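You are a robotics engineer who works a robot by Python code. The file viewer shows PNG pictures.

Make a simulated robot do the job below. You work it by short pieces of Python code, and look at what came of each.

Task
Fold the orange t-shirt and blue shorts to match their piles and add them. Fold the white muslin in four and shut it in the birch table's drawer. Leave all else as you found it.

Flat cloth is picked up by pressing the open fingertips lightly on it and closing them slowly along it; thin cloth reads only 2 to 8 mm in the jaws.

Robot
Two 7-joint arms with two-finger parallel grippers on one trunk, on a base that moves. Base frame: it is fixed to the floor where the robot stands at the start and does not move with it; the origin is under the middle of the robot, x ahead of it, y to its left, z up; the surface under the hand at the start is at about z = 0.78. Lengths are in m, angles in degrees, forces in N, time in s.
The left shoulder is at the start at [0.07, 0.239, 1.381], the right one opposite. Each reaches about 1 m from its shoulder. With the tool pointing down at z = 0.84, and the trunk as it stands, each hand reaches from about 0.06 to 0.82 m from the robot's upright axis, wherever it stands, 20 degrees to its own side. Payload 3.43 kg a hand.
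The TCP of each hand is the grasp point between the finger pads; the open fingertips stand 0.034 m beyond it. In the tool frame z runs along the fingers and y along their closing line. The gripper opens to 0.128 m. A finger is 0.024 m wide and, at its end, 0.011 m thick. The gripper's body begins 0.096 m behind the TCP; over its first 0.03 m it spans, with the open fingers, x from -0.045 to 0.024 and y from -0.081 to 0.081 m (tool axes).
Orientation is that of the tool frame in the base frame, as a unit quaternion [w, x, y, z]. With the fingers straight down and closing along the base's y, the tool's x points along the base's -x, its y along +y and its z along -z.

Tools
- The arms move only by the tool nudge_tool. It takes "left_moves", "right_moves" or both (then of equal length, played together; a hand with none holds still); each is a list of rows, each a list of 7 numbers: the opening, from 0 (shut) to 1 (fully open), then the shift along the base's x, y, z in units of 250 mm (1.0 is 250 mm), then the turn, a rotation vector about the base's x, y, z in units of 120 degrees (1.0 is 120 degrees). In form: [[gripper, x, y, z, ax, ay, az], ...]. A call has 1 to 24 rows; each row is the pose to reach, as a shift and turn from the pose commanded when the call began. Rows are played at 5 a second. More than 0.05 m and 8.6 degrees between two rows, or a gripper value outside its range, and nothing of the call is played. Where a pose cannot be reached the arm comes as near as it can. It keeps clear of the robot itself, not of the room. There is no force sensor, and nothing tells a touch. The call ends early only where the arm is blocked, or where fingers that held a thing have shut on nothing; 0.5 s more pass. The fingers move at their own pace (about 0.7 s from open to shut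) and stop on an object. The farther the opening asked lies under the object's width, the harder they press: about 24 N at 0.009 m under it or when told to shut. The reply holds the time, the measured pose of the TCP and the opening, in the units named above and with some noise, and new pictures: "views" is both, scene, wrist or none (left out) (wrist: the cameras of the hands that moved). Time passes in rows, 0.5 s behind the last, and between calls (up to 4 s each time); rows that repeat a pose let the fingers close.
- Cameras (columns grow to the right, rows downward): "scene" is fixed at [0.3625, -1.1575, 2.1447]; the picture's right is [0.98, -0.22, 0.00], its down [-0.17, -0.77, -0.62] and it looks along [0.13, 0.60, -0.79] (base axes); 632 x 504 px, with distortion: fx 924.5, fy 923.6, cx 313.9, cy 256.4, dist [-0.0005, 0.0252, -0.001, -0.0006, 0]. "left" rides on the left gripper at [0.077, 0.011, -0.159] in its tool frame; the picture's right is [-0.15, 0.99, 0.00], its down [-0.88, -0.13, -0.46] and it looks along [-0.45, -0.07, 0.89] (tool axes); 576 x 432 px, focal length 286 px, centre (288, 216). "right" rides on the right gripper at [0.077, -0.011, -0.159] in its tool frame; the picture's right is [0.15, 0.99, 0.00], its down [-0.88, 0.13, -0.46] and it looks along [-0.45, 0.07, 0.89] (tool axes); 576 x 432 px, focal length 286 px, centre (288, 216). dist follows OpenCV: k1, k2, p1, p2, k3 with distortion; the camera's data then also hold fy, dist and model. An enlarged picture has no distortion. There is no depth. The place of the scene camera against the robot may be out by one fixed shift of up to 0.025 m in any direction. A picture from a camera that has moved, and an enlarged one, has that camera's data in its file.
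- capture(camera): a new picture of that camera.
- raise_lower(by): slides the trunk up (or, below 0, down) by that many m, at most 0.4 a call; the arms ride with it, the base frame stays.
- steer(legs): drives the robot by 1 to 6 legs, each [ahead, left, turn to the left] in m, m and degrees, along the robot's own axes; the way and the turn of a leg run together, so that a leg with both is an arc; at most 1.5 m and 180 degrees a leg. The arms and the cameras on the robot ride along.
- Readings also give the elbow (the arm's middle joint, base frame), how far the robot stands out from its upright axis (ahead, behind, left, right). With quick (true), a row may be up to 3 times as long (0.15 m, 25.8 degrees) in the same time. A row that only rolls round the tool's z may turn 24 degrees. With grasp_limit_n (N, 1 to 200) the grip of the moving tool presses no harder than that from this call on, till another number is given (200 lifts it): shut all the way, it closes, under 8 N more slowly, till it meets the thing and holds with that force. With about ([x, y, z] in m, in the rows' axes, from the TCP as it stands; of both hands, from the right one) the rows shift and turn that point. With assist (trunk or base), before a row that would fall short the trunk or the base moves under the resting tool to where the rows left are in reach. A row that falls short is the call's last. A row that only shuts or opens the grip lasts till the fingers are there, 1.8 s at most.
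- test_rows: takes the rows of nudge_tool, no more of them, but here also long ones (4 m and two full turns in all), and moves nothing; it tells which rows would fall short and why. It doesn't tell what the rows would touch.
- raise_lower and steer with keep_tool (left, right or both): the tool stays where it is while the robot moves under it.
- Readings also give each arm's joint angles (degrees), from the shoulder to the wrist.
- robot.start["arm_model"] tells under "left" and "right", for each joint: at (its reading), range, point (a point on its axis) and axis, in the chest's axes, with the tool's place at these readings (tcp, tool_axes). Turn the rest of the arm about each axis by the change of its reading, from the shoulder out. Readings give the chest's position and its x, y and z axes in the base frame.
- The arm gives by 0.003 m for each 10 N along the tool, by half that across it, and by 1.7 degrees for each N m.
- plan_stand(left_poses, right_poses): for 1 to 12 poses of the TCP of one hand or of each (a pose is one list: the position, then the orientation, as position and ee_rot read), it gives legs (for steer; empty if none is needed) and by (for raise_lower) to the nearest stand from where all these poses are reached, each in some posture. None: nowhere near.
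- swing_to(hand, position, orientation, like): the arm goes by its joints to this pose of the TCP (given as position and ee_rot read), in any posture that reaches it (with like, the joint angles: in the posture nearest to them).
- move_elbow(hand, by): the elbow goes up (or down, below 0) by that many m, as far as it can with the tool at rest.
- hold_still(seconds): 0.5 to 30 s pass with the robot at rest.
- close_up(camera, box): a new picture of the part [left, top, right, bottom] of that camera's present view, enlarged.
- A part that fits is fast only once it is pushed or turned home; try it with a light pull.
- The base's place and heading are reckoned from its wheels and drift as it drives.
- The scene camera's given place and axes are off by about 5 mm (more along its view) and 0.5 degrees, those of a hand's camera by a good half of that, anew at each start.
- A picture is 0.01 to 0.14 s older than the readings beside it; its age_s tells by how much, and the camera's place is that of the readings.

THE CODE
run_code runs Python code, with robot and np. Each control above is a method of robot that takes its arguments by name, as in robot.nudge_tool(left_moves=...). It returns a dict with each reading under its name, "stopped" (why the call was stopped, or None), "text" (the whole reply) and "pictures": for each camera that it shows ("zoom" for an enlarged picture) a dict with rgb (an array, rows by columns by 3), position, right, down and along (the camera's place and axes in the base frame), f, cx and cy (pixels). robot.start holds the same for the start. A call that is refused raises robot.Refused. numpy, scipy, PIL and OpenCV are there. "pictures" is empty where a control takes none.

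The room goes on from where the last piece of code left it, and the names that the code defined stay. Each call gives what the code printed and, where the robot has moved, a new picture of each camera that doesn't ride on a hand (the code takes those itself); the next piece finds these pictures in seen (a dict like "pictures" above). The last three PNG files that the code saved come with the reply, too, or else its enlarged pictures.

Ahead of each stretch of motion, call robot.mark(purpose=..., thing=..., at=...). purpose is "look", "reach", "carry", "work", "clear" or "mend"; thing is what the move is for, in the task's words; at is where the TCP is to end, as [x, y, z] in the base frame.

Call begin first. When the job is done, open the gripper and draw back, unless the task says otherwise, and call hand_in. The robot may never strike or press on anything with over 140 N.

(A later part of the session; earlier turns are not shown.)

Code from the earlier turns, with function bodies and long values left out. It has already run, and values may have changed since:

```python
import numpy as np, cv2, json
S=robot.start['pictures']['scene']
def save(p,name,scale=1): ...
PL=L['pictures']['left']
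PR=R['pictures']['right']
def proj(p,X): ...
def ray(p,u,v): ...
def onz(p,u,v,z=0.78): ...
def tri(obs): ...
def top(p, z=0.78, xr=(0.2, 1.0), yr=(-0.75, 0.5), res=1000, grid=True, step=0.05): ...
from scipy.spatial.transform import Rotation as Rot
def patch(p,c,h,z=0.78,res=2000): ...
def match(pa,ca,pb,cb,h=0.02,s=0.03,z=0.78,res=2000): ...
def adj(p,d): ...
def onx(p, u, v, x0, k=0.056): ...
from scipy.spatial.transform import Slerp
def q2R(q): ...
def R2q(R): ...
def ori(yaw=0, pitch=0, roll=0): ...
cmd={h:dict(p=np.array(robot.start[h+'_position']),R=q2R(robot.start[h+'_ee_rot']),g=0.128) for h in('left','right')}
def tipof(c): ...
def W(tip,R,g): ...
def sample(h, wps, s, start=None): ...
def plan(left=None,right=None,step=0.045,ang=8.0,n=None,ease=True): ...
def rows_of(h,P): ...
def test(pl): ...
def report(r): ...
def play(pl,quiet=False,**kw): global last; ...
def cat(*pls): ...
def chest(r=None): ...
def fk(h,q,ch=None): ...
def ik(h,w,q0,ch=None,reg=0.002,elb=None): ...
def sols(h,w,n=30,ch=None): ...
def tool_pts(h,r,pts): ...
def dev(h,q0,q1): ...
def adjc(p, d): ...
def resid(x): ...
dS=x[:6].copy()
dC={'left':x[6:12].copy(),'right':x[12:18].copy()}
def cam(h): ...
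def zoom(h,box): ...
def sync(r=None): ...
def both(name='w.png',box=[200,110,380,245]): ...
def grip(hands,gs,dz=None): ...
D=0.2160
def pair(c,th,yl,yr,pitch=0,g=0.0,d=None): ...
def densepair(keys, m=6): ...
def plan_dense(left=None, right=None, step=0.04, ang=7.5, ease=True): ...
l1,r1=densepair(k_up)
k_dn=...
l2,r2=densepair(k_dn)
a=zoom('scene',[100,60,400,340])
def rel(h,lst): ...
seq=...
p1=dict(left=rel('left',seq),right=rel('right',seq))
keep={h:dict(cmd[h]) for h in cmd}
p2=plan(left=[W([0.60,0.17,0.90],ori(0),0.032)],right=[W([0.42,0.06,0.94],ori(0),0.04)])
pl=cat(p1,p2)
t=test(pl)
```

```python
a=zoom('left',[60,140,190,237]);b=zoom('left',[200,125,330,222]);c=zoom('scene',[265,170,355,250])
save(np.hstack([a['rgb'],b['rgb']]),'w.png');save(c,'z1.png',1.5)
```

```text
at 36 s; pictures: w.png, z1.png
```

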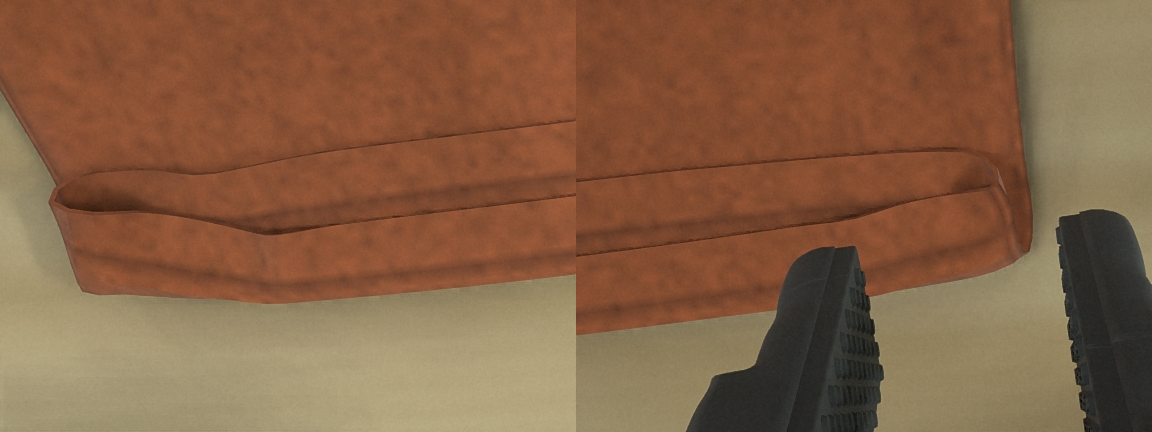

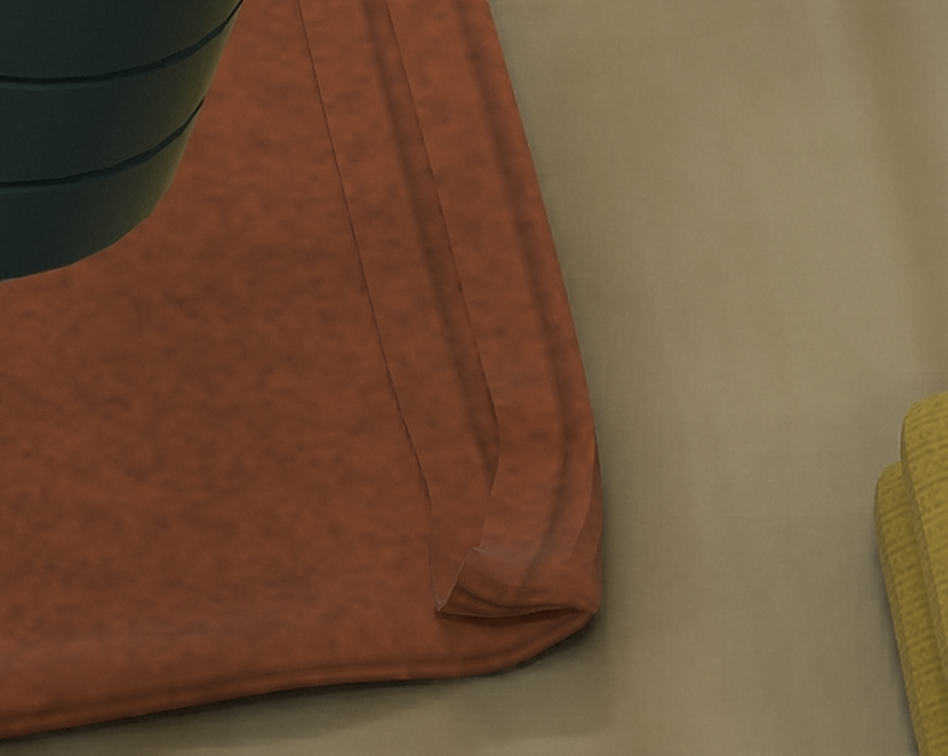

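```python
Rl=ori(-2.5);Rr=ori(0)
def chain(*segs):
    # plan several stretches one after the other from the commanded pose
    keep={h:dict(cmd[h]) for h in cmd};out=[]
    for s in segs:
        p=s() ; 
        N=len(next(iter(p.values())))
        for h in p: cmd[h]=p[h][-1]
        out.append(p)
    hs=set().union(*[set(p) for p in out]); res={h:[] for h in hs}
    for p in out:
        N=len(next(iter(p.values())))
        for h in hs: res[h]+=p[h] if h in p else [res[h][-1] if res[h] else keep[h]]*N
    cmd.update(keep);return res
pl=chain(lambda:plan(left=[W([0.578,0.06,0.83],Rl,0.125),W([0.578,0.055,0.792],Rl,0.128)],right=[W([0.395,0.06,0.83],Rr,0.04),W([0.395,0.06,0.79],Rr,0.04)]),
 lambda:dict(left=[W([0.58,0.055,0.7848],Rl,0.128)],right=[W([0.395,0.06,0.7812],Rr,0.04)]),
 lambda:dict(left=[W([x,0.055-(x-0.58)*0.04,z],Rl,0.128) for x,z in[(0.595,0.7845),(0.612,0.7845),(0.629,0.7845),(0.646,0.7845),(0.663,0.7845),(0.678,0.785),(0.684,0.80)]]),
 lambda:plan(left=[W([0.665,0.10,0.87],Rl,0.06)],right=[W([0.395,0.07,0.86],Rr,0.04)]))
t=test(pl)
if 'every row' in t['text']:
    robot.mark(purpose='mend',thing='orange t-shirt',at=[0.68,0.05,0.82])
    play(pl)
    A=cam('left');B=cam('right')
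    save(np.hstack([A['rgb'],B['rgb']]),'w.png')
    save(np.hstack([top(p,0.783,(0.24,0.74),(-0.2,0.32),1200) for p in (A,B)]),'t.png')
```

```text
16 rows: every row is in reach
left tip [0.6648 0.0979 0.87  ] err mm [-0.1 -2.   0. ] deg 0.2 gap 0.0602 elbow [0.478, 0.341, 1.293] q [79.4, 17.7, -111.0, 74.3, -94.0, 63.9, -123.1]
right tip [0.3954 0.0684 0.8603] err mm [ 0.4 -1.5  0.3] deg 0.1 gap 0.0383 elbow [0.45, -0.261, 1.182] q [63.3, 7.1, -102.5, 107.8, -120.4, 84.4, -74.8]
t 39.5 stopped None chest [0.0064, 0.0005, 1.381]
at 40 s; pictures: scene, w.png, t.png
```

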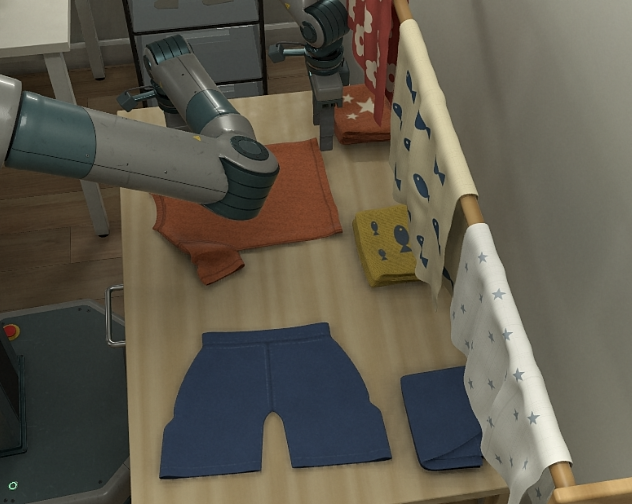

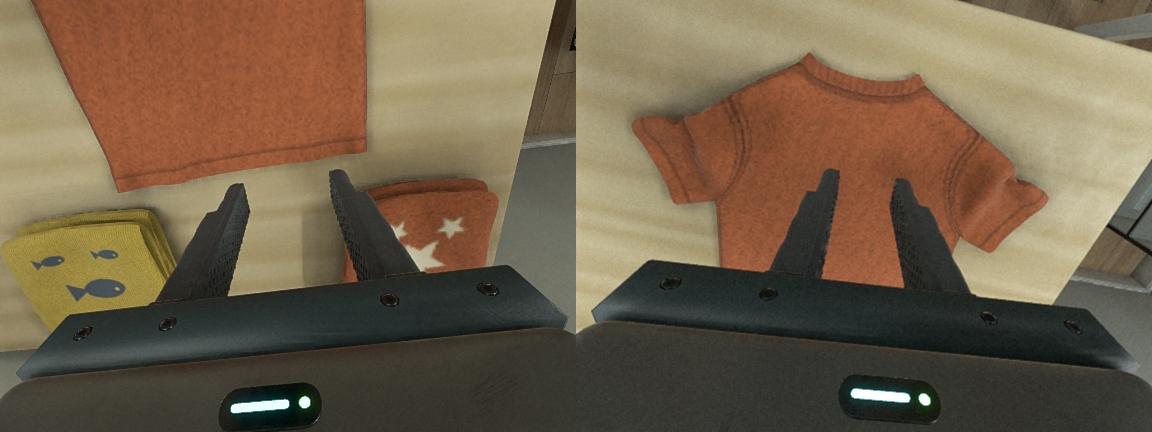

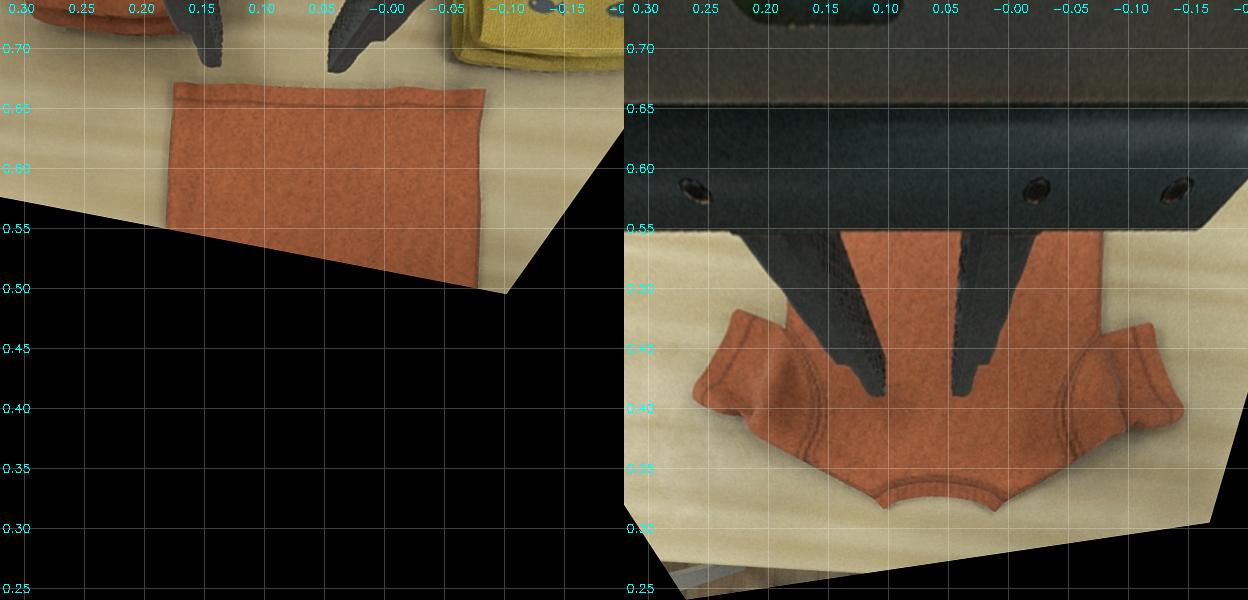

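```python
Sc=adj(S,dS);PLc=adjc(PL,dC['left']);PRc=adjc(PR,dC['right'])
zp=zoom('left',[335,165,515,300]); save(zp,'z1.png',1.5)
print(tri([(A,452,227),(Sc,347.5,98.5)]), tri([(A,400,231),(Sc,352,116.5)]))
ims=[top(p,0.812,(0.66,0.92),(0.10,0.36),1600,step=0.02) for p in (A,PLc,Sc)]
save(np.hstack(ims),'t.png')
save(np.hstack([top(p,0.81,(0.66,0.92),(-0.26,0.0),1600,step=0.02) for p in (A,PLc,PRc)]),'t2.png')
```

```text
(array([0.75193859, 0.24456395, 0.81748869]), [0.000909493821739959, 0.0009094938217396849]) (array([0.75011767, 0.1961729 , 0.8118031 ]), [0.001171230902228471, 0.0011712309022284303])
at 40 s; pictures: z1.png, t.png, t2.png
```

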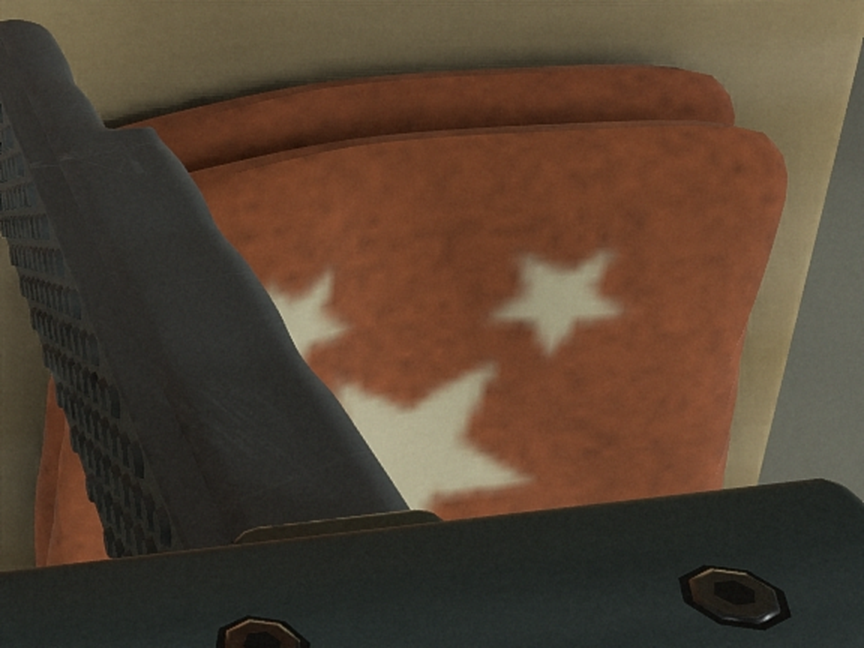

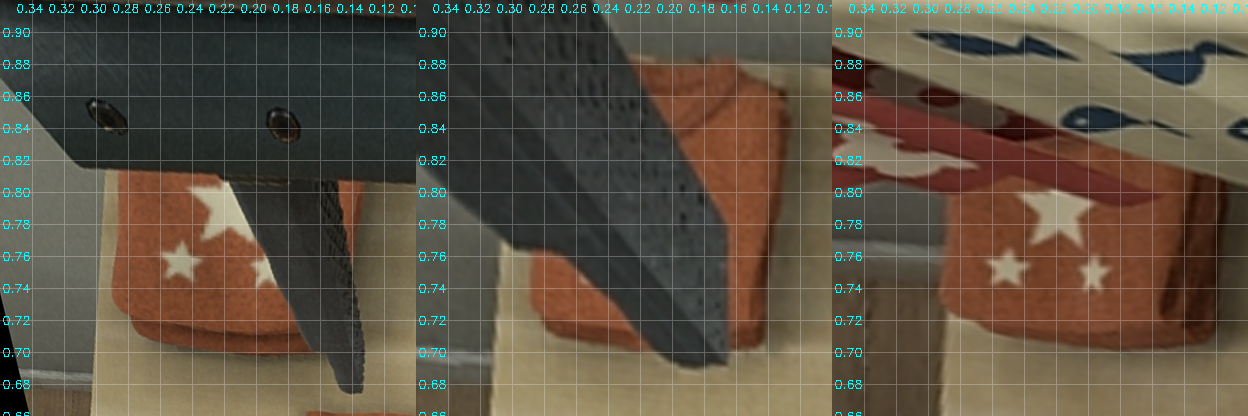

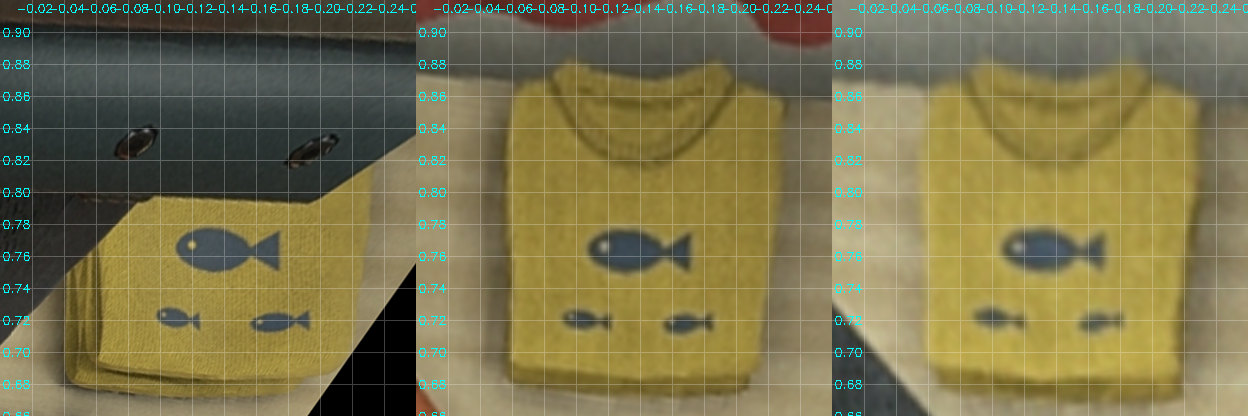

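```python
sync()
ZC=0.7803
def approach(h,xy,R,g,z=ZC,hi=0.03):
    return [W([xy[0],xy[1],z+hi],R,g),W([xy[0],xy[1],z+0.008],R,g)]
def down(tg,z=ZC,hi=0.03,via=None):
    # tg: {hand:(xy,R,g[,z])}; flowing approach, the last 8 mm slowly
    def zz(h): return tg[h][3] if len(tg[h])>3 else z
    return chain(lambda:plan(**{h:((via or {}).get(h,[]))+approach(h,*tg[h][:3],z=zz(h),hi=hi) for h in tg}),
                 lambda:{h:[W([*tg[h][0],zz(h)+0.003],*tg[h][1:3]),W([*tg[h][0],zz(h)],*tg[h][1:3])] for h in tg})
G=0.027
pl=down({'left':((0.649,0.1762-0.005-G/2),ori(-2),G),'right':((0.429,0.229),ori(-24),G)})
t=test(pl)
if 'every row' in t['text']:
    robot.mark(purpose='reach',thing='orange t-shirt',at=[0.649,0.158,0.814])
    play(pl); both();
```

```text
8 rows: every row is in reach
left tip [0.649  0.1583 0.7826] err mm [-0.1  0.8  2.3] deg 0.4 gap 0.027 elbow [0.457, 0.367, 1.245] q [72.5, 21.2, -114.1, 70.3, -97.0, 55.9, -127.2]
right tip [0.4282 0.2305 0.7828] err mm [-0.9  1.6  2.5] deg 0.3 gap 0.027 elbow [0.395, -0.097, 1.139] q [54.0, -15.1, -99.6, 68.2, -123.2, 78.8, -66.5]
t 41.4 stopped None chest [0.0051, 0.0018, 1.3807]
at 41 s; pictures: scene, w.png
```

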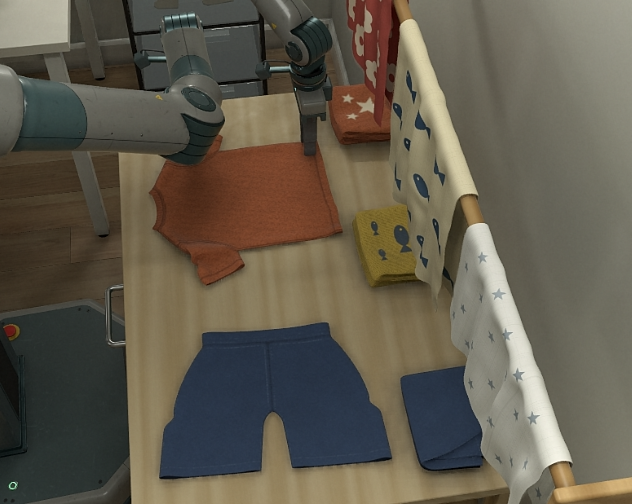

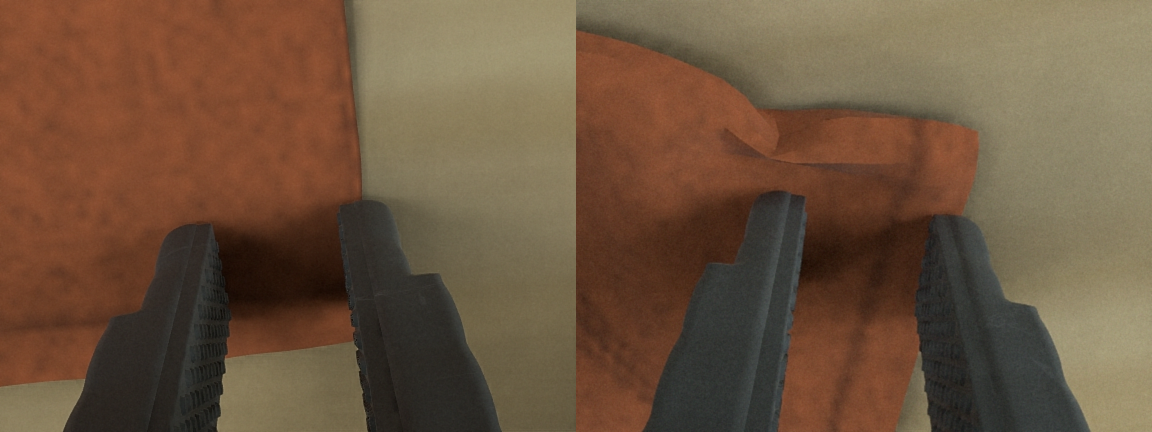

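```python
def pinch(dirs,n=4,keep=1.0):
    # dirs: {hand: unit xy vector toward the finger that is to stay still (or None)}
    out={}
    for h,d in dirs.items():
        g0=cmd[h]['g'];out[h]=[]
        for i in range(1,n+1):
            g=g0*(1-i/n); sh=np.zeros(3)
            if d is not None: sh[:2]=np.array(d)*min(g0-g,g0-0.004)/2*keep
            out[h].append(dict(p=cmd[h]['p']+sh,R=cmd[h]['R'],g=g))
    return out
def ydir(h): return cmd[h]['R'].apply([0,1,0])[:2]
robot.mark(purpose='work',thing='orange t-shirt',at=[0.649,0.146,0.814])
play(pinch({'left':-ydir('left'),'right':-ydir('right')})); both();
```

```text
left tip [0.6495 0.1486 0.7826] err mm [0.8 2.4 2.3] deg 0.1 gap 0.0041 elbow [0.46, 0.358, 1.244] q [72.5, 19.9, -114.0, 69.6, -97.0, 56.5, -126.6]
right tip [0.4239 0.2211 0.7827] err mm [-0.6  2.4  2.4] deg 0.5 gap 0.003 elbow [0.398, -0.109, 1.136] q [54.0, -13.3, -100.0, 71.4, -123.8, 78.8, -65.1]
t 42.7 stopped None chest [0.0046, 0.0019, 1.3805]
at 43 s; pictures: scene, w.png
```

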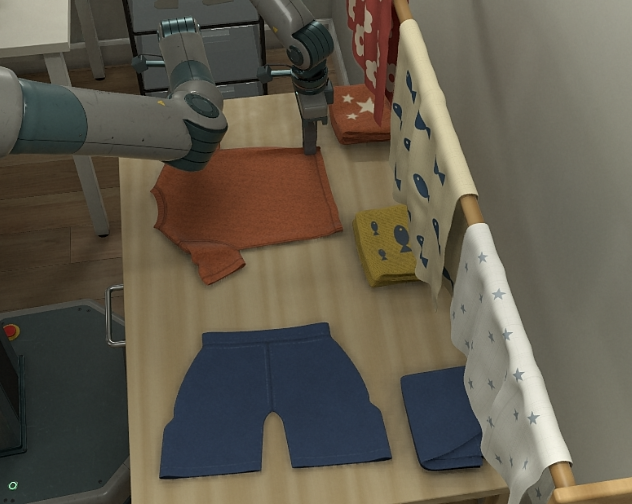

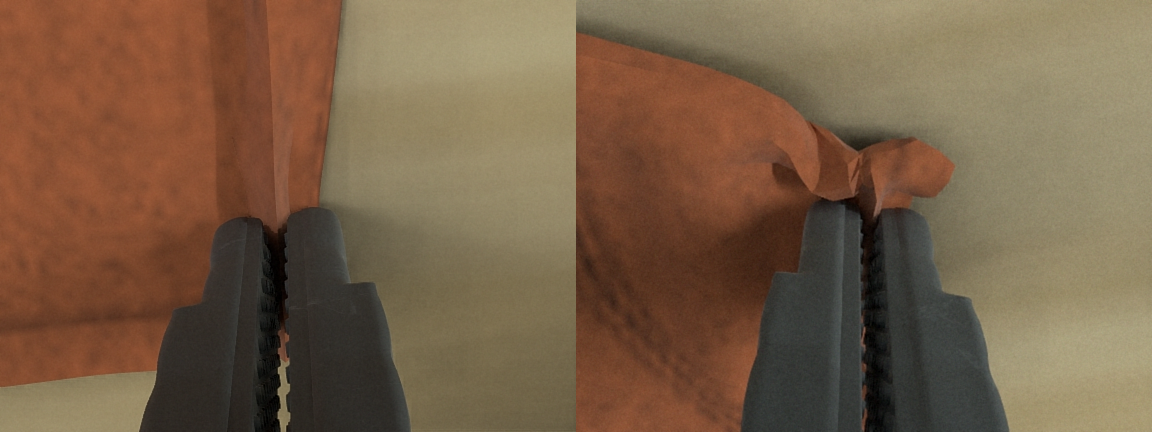

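```python
def arc(h,end,hgt,R1=None,n=8,z0=0.783,g=0.0):
    a=tipof(cmd[h]).copy();a[2]=z0 if z0 else a[2];b=np.array(end,float);R0_=cmd[h]['R'];R1=R1 or R0_
    sl=Slerp([0,1],Rot.concatenate([R0_,R1]));out=[]
    for i in range(1,n+1):
        t=i/n; th=np.pi*(0.35*t+0.65*(1-np.cos(np.pi*t))/2) if False else np.pi*t
        s=(1-np.cos(th))/2; p=a+(b-a)*s; p[2]+=hgt*np.sin(th)
        out.append(W(p,sl(t),g))
    return out
pl=dict(left=arc('left',[0.648,0.101,0.7915],0.021,n=9),right=arc('right',[0.4175,0.043,0.792],0.065,ori(20),n=9))
t=test(pl)
if 'every row' in t['text']:
    robot.mark(purpose='work',thing='orange t-shirt',at=[0.648,0.101,0.826])
    play(pl)
    A=cam('left');B=cam('right')
    save(np.hstack([A['rgb'],B['rgb']]),'w.png',1.3)
    save(np.hstack([top(p,0.786,(0.24,0.74),(-0.2,0.32),1200) for p in (A,B)]),'t.png')
```

```text
9 rows: every row is in reach
left tip [0.6477 0.1013 0.7917] err mm [-0.3  0.4  0.2] deg 0.1 gap 0.0038 elbow [0.468, 0.328, 1.245] q [72.9, 15.9, -113.4, 69.2, -97.2, 58.2, -123.1]
right tip [0.4172 0.0444 0.7921] err mm [-0.3  1.4  0.1] deg 0.1 gap 0.003 elbow [0.443, -0.275, 1.171] q [62.0, 8.9, -108.8, 100.1, -122.8, 74.6, -99.4]
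t 45.7 stopped None chest [0.006, 0.0005, 1.3806]
at 46 s; pictures: scene, w.png, t.png
```

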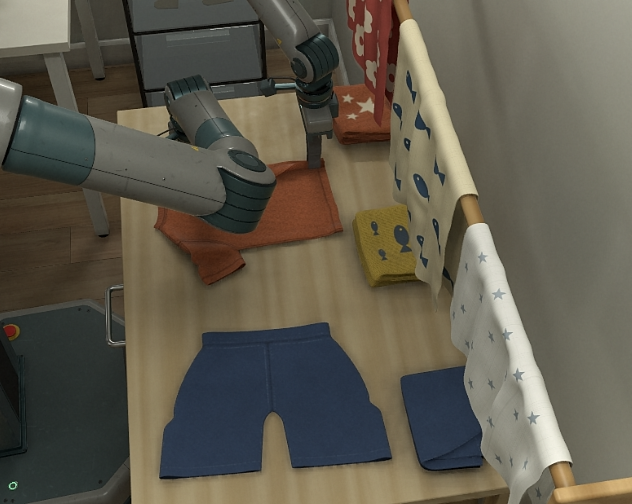

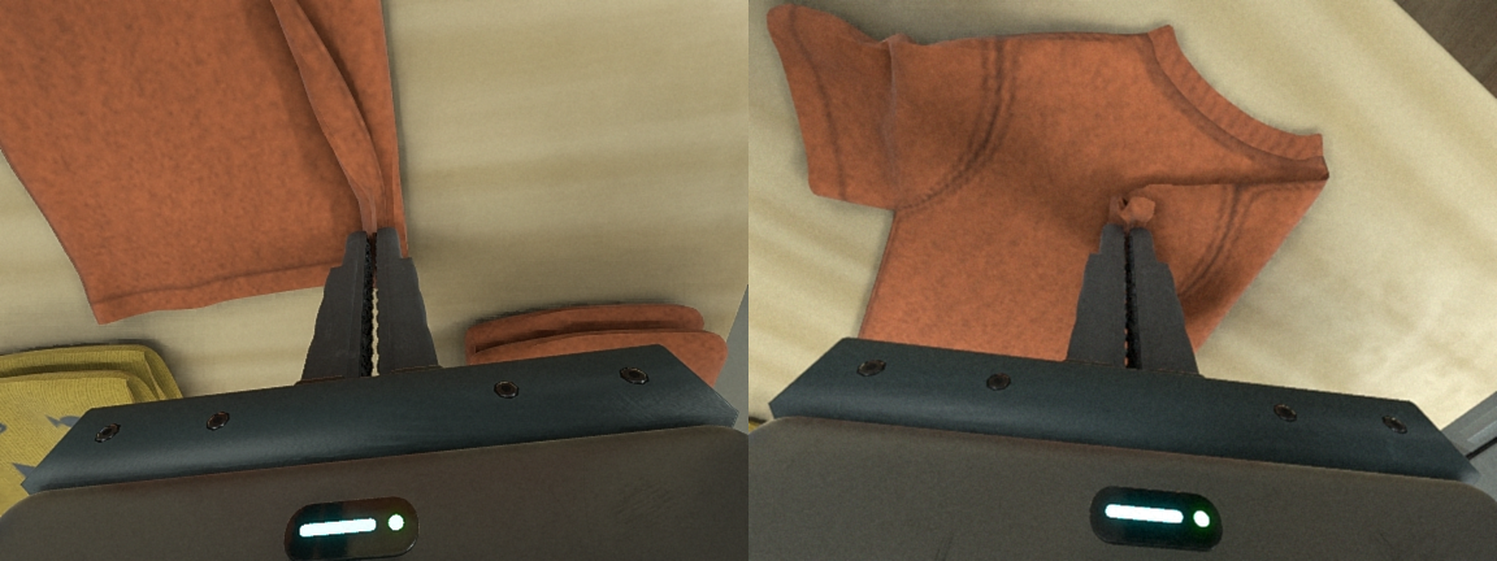

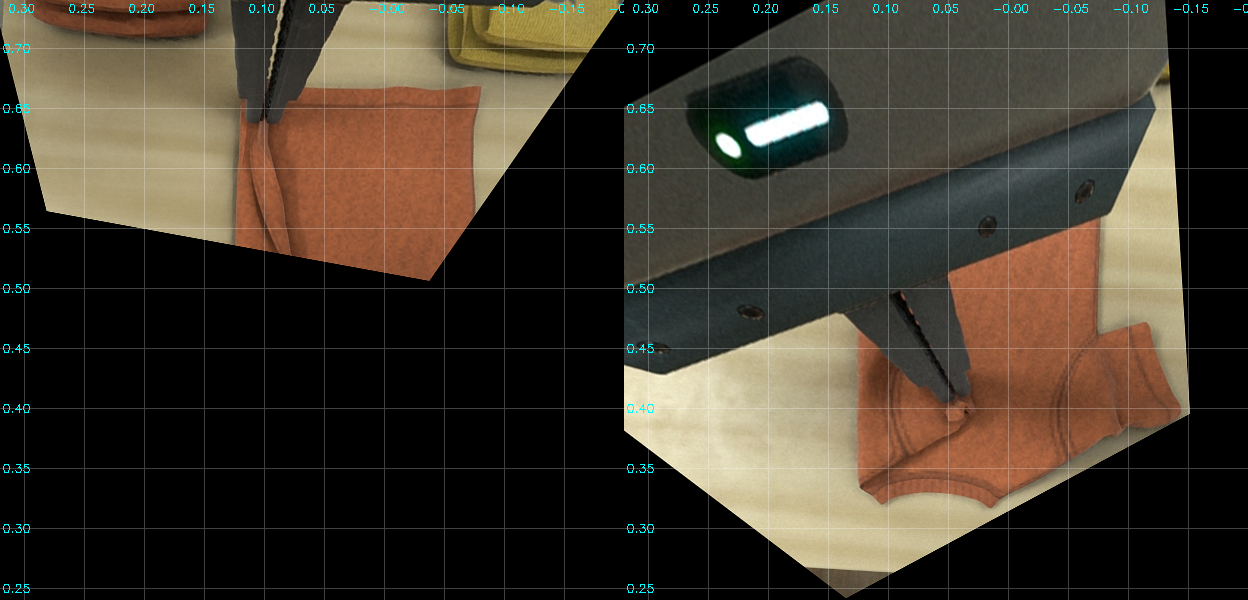

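```python
def brush(dirs,z,g=0.02,L=0.042,up=0.02):
    out={}
    for h,d in dirs.items():
        t=tipof(cmd[h]);d=np.r_[d,0]/np.linalg.norm(d);zz=z[h] if isinstance(z,dict) else z;R=cmd[h]['R']
        def P(s,z_):q=t+d*s;q[2]=z_;return q
        out[h]=[W(P(0.003,(t[2]+zz)/2),R,0.013),W(P(0.010,zz),R,g),W(P(0.010+(L-0.01)/2,zz),R,g),W(P(L,zz),R,g),W(P(L+0.008,zz+up),R,g)]
    return out
pl=chain(lambda:brush({'left':-ydir('left'),'right':-ydir('right')},0.7885),
         lambda:plan(left=[W([0.63,-0.03,0.865],ori(-2),G)],right=[W([0.43,-0.06,0.88],ori(15),G)]))
t=test(pl)
if 'every row' in t['text']:
    robot.mark(purpose='clear',thing='orange t-shirt',at=[0.63,-0.03,0.9])
    play(pl)
    A=cam('left');B=cam('right')
    save(np.hstack([A['rgb'],B['rgb']]),'w.png',1.3)
    save(np.hstack([top(p,0.785,(0.28,0.70),(-0.2,0.18),1700,step=0.02) for p in (A,B)]),'t.png')
```

```text
9 rows: every row is in reach
left tip [ 0.6296 -0.029   0.8649] err mm [-0.3  1.  -0.1] deg 0.2 gap 0.027 elbow [0.487, 0.247, 1.278] q [77.7, 5.1, -110.4, 71.1, -95.4, 65.8, -112.6]
right tip [ 0.43   -0.0596  0.8796] err mm [-0.1  0.5 -0.4] deg 0.2 gap 0.027 elbow [0.447, -0.385, 1.236] q [70.2, 24.1, -106.0, 117.6, -118.1, 78.3, -95.9]
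t 48.8 stopped None chest [0.0063, -0.0007, 1.3806]
at 49 s; pictures: scene, w.png, t.png
```

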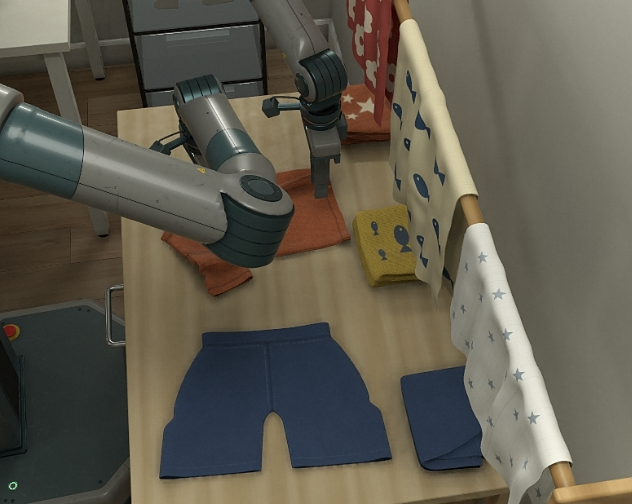

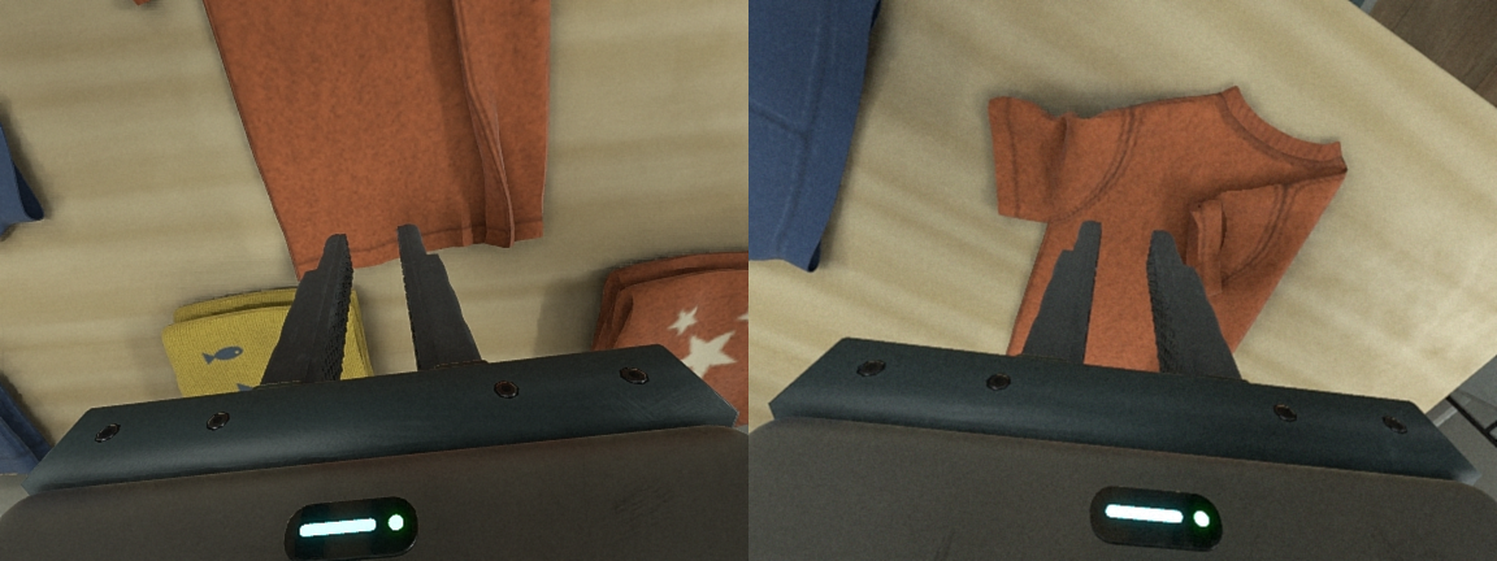

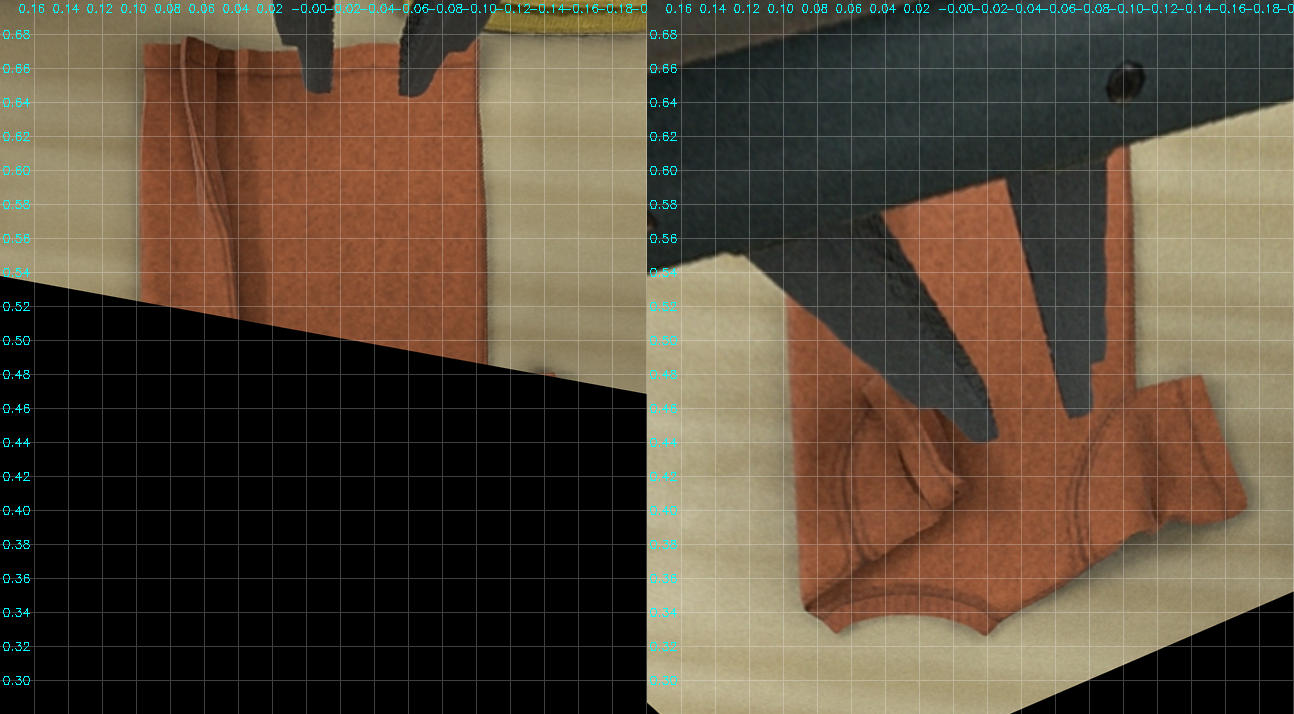

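```python
a=zoom('left',[330,100,460,197]);b=zoom('right',[300,120,440,225]);c=zoom('scene',[265,150,365,250])
save(np.hstack([a['rgb'],b['rgb']]),'w.png');save(c,'z1.png',1.5)
```

```text
at 49 s; pictures: w.png, z1.png
```

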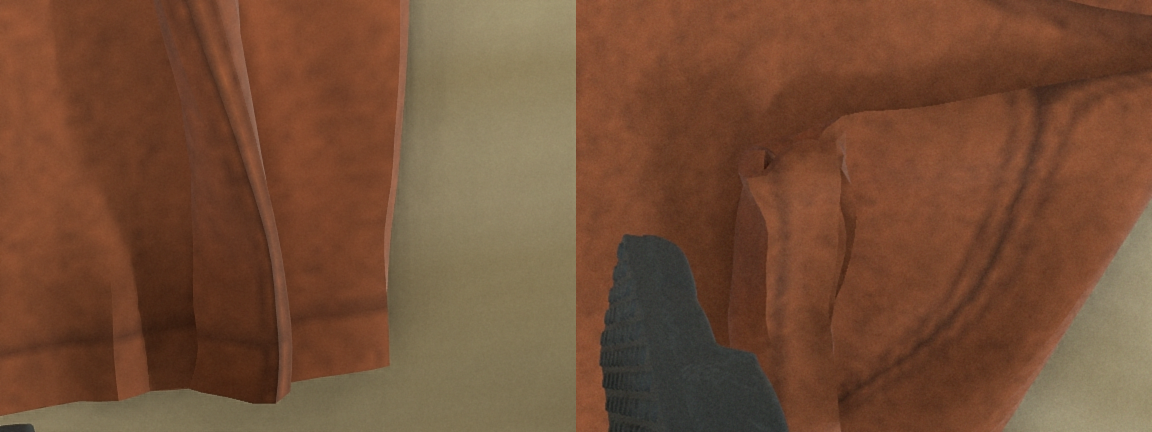

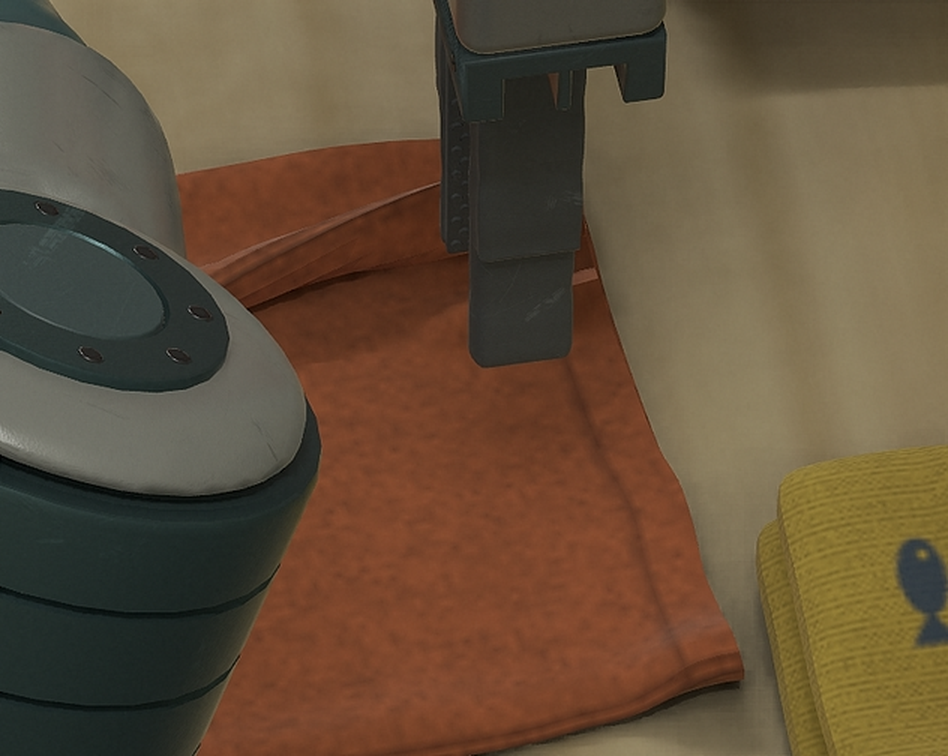

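```python
def spread(spec,z,g0=0.0,n=5,hi=0.03,via=None):
    # spec: {hand:(xy of the shut tips, sweep direction, R, final gap)}; the finger behind stays where it is
    zz=lambda h:(z[h] if isinstance(z,dict) else z)
    def seg():
        out={}
        for h,(xy,d,R,g1) in spec.items():
            d=np.array(d,float);d/=np.linalg.norm(d);out[h]=[]
            for i in range(1,n+1):
                g=g0+(g1-g0)*i/n; out[h].append(W([*(np.array(xy)+d*(g-g0)/2),zz(h)],R,g))
            out[h].append(W([*(np.array(xy)+d*(g1-g0)/2),zz(h)+0.012],R,g1))
        return out
    return chain(lambda:down({h:(s[0],s[2],g0,zz(h)) for h,s in spec.items()},hi=hi,via=via),seg)
sync()
pl=chain(lambda:spread({'left':((0.642,0.086),(0,-1),ori(0),0.06),'right':((0.428,0.058),(-0.3,-1),ori(-17),0.085)},0.7853,hi=0.04),
         lambda:plan(left=[W([0.635,-0.03,0.86],ori(0),G)],right=[W([0.43,-0.08,0.87],ori(10),G)]))
t=test(pl)
if 'every row' in t['text']:
    robot.mark(purpose='mend',thing='orange t-shirt',at=[0.642,0.056,0.82])
    play(pl)
    A=cam('left');B=cam('right')
    save(np.hstack([A['rgb'],B['rgb']]),'w.png',1.3)
    save(np.hstack([top(p,0.785,(0.28,0.70),(-0.2,0.18),1700,step=0.02) for p in (A,B)]),'t.png')
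```

```text
19 rows: every row is in reach
left tip [ 0.6353 -0.0299  0.8599] err mm [ 0.3  0.2 -0.1] deg 0.3 gap 0.0273 elbow [0.486, 0.243, 1.274] q [77.2, 4.5, -110.4, 69.3, -95.3, 65.4, -111.9]
right tip [ 0.4293 -0.0796  0.8696] err mm [-0.6  0.4 -0.4] deg 0.3 gap 0.027 elbow [0.439, -0.404, 1.234] q [69.6, 26.7, -106.9, 118.0, -119.1, 76.9, -92.4]
t 53.2 stopped None chest [0.0062, -0.0008, 1.3805]
at 53 s; pictures: scene, w.png, t.png
```

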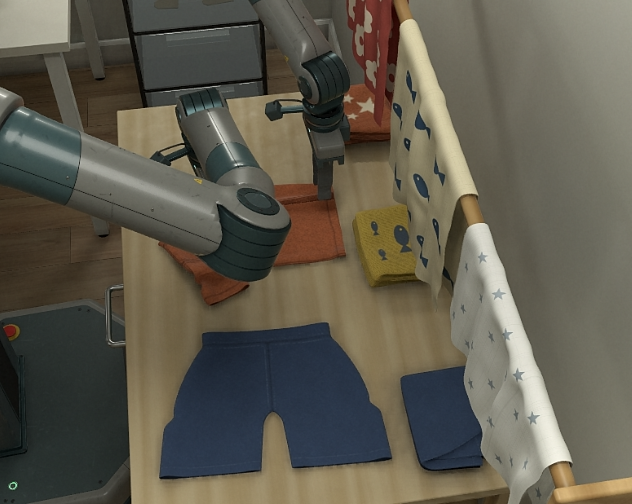

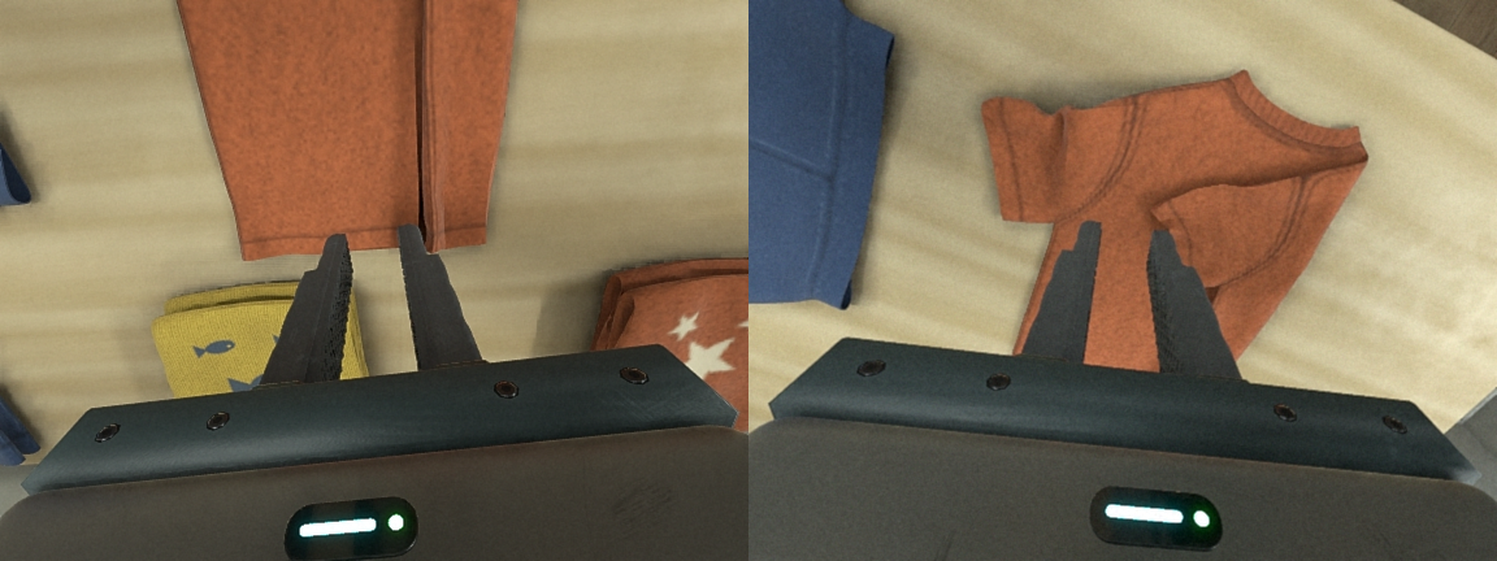

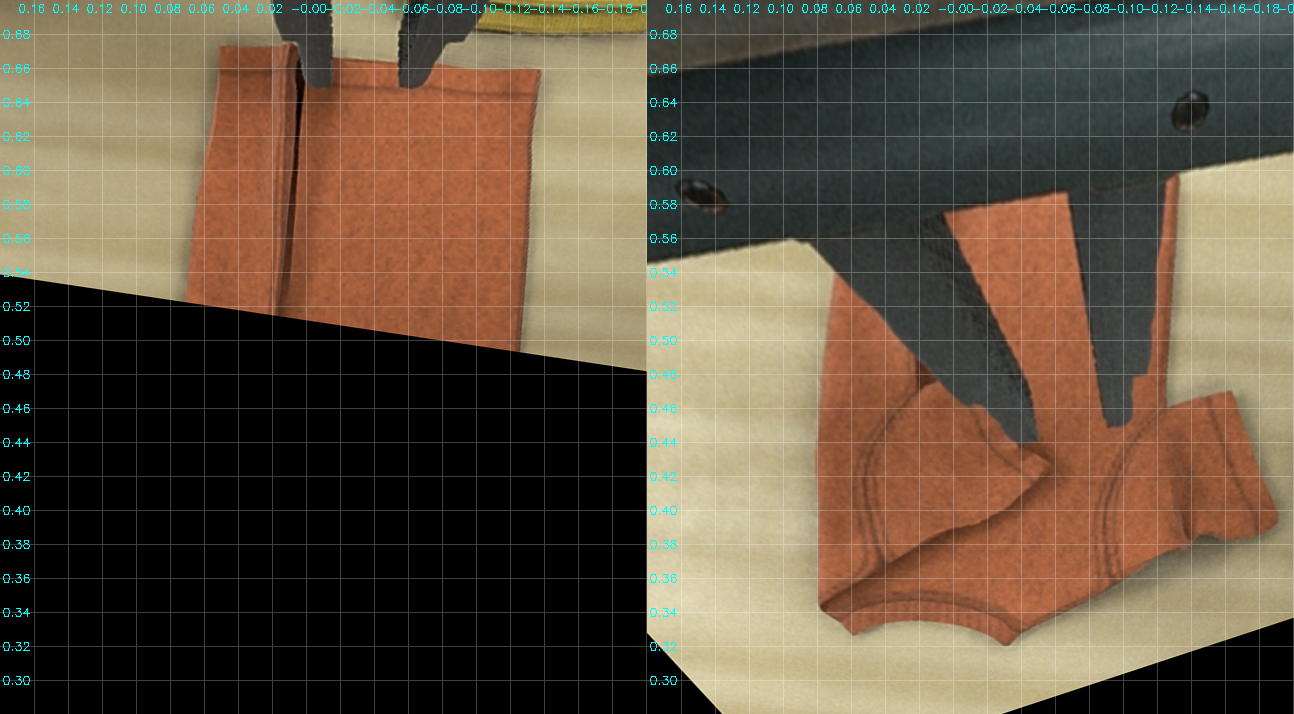

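```python
a=zoom('left',[270,100,400,197]);b=zoom('right',[160,50,300,155]);c=zoom('scene',[265,170,365,270])
save(np.hstack([a['rgb'],b['rgb']]),'w.png');save(c,'z1.png',1.5)
```

```text
at 53 s; pictures: w.png, z1.png
```

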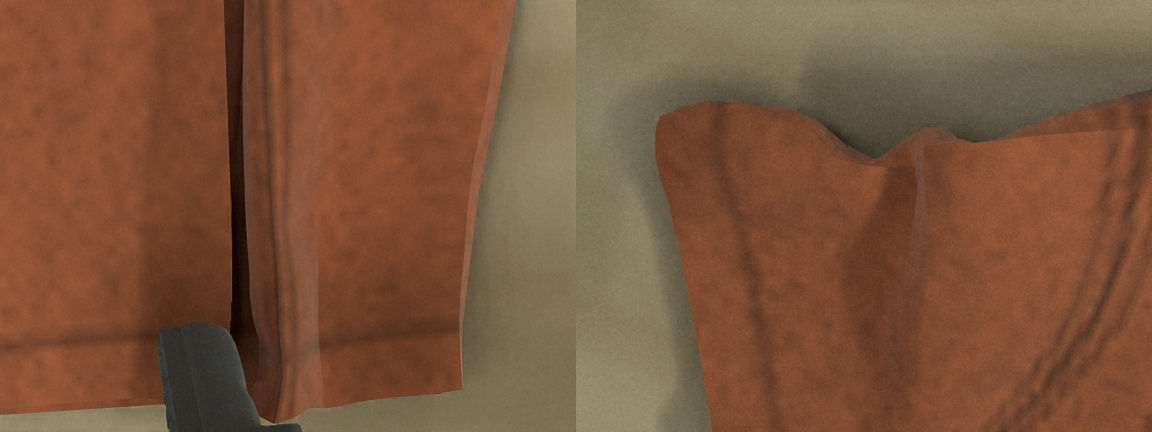

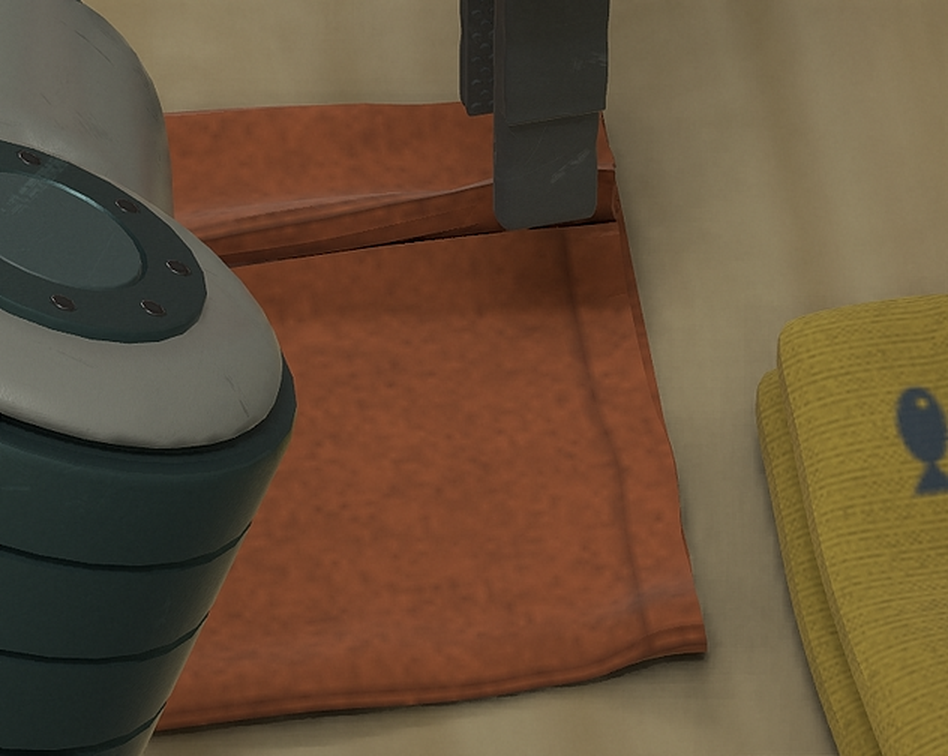

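```python
sync()
pl=down({'left':((0.639,-0.117),ori(-3.3),G),'right':((0.4215,-0.160),ori(20),G)})
t=test(pl)
if 'every row' in t['text']:
    robot.mark(purpose='reach',thing='orange t-shirt',at=[0.639,-0.117,0.814])
    play(pl); both();
```

```text
6 rows: every row is in reach
left tip [ 0.6393 -0.1176  0.7829] err mm [ 0.2 -0.5  2.6] deg 0.2 gap 0.0275 elbow [0.444, 0.118, 1.208] q [66.7, -12.4, -110.1, 39.4, -94.2, 63.1, -126.2]
right tip [ 0.4217 -0.1602  0.7828] err mm [ 0.1 -0.3  2.5] deg 0.2 gap 0.027 elbow [0.396, -0.46, 1.209] q [64.2, 34.9, -113.7, 112.8, -127.8, 66.0, -109.3]
t 54.8 stopped None chest [0.0047, -0.0018, 1.3808]
at 55 s; pictures: scene, w.png
```

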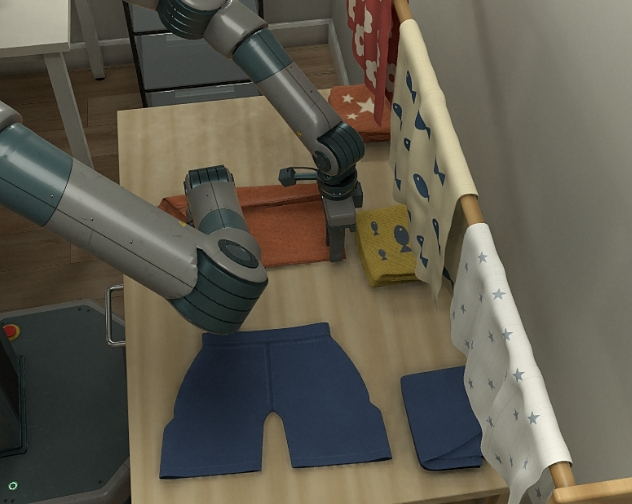

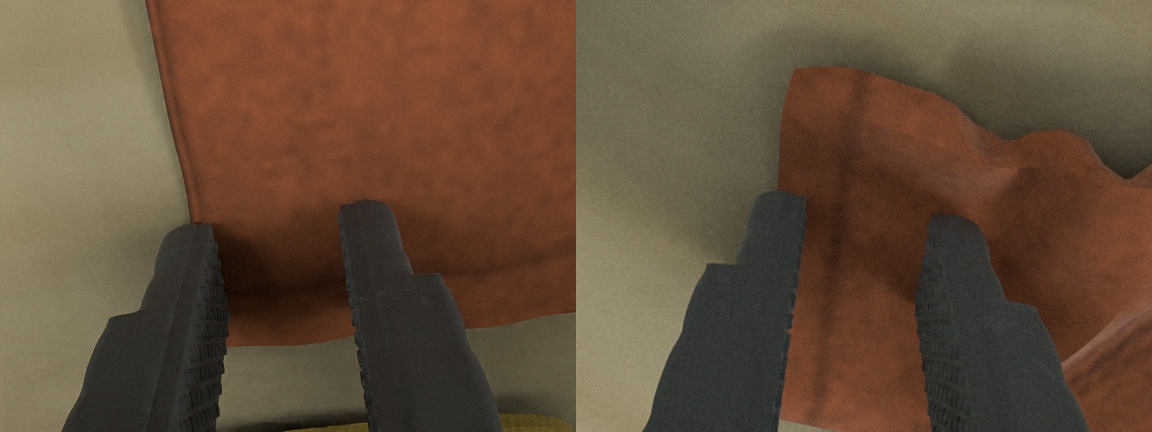

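```python
robot.mark(purpose='work',thing='orange t-shirt',at=[0.642,-0.035,0.817])
r=play(pinch({'left':ydir('left'),'right':ydir('right')}))
if min(r['left_finger_gap'],r['right_finger_gap'])>0.002:
    pl=dict(left=arc('left',[0.642,-0.060,0.7955],0.019,ori(-3.3,0,-50),n=9),right=arc('right',[0.426,0.004,0.799],0.058,ori(-24,0,-24),n=9))
    t=test(pl)
    if 'every row' in t['text']:
        play(pl)
        A=cam('left');B=cam('right')
        save(np.hstack([A['rgb'],B['rgb']]),'w.png',1.3)
        save(np.hstack([top(p,0.787,(0.28,0.70),(-0.2,0.18),1700,step=0.02) for p in (A,B)]),'t.png')
```

```text
left tip [ 0.6402 -0.1081  0.7828] err mm [ 0.4 -2.6  2.5] deg 0.2 gap 0.0038 elbow [0.448, 0.129, 1.21] q [67.2, -10.8, -110.4, 41.9, -94.6, 62.8, -125.3]
right tip [ 0.4181 -0.151   0.7828] err mm [ 0.4 -1.8  2.5] deg 0.3 gap 0.0041 elbow [0.399, -0.452, 1.205] q [63.9, 33.7, -113.5, 113.1, -128.4, 67.0, -107.9]
t 56.1 stopped None chest [0.0047, -0.002, 1.3806]
9 rows: every row is in reach
left tip [ 0.6421 -0.0604  0.7962] err mm [ 0.1 -0.3  0.6] deg 0.2 gap 0.0038 elbow [0.379, 0.326, 1.095] q [45.6, 15.6, -69.1, 56.6, -77.5, 48.6, -171.6]
right tip [0.4257 0.0046 0.7995] err mm [-0.2  0.7  0.4] deg 0.3 gap 0.0041 elbow [0.432, -0.208, 1.151] q [58.8, 0.0, -106.1, 87.8, -119.1, 99.0, -59.4]
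t 59.4 stopped None chest [0.0058, 0.0009, 1.3809]
at 59 s; pictures: scene, w.png, t.png
```

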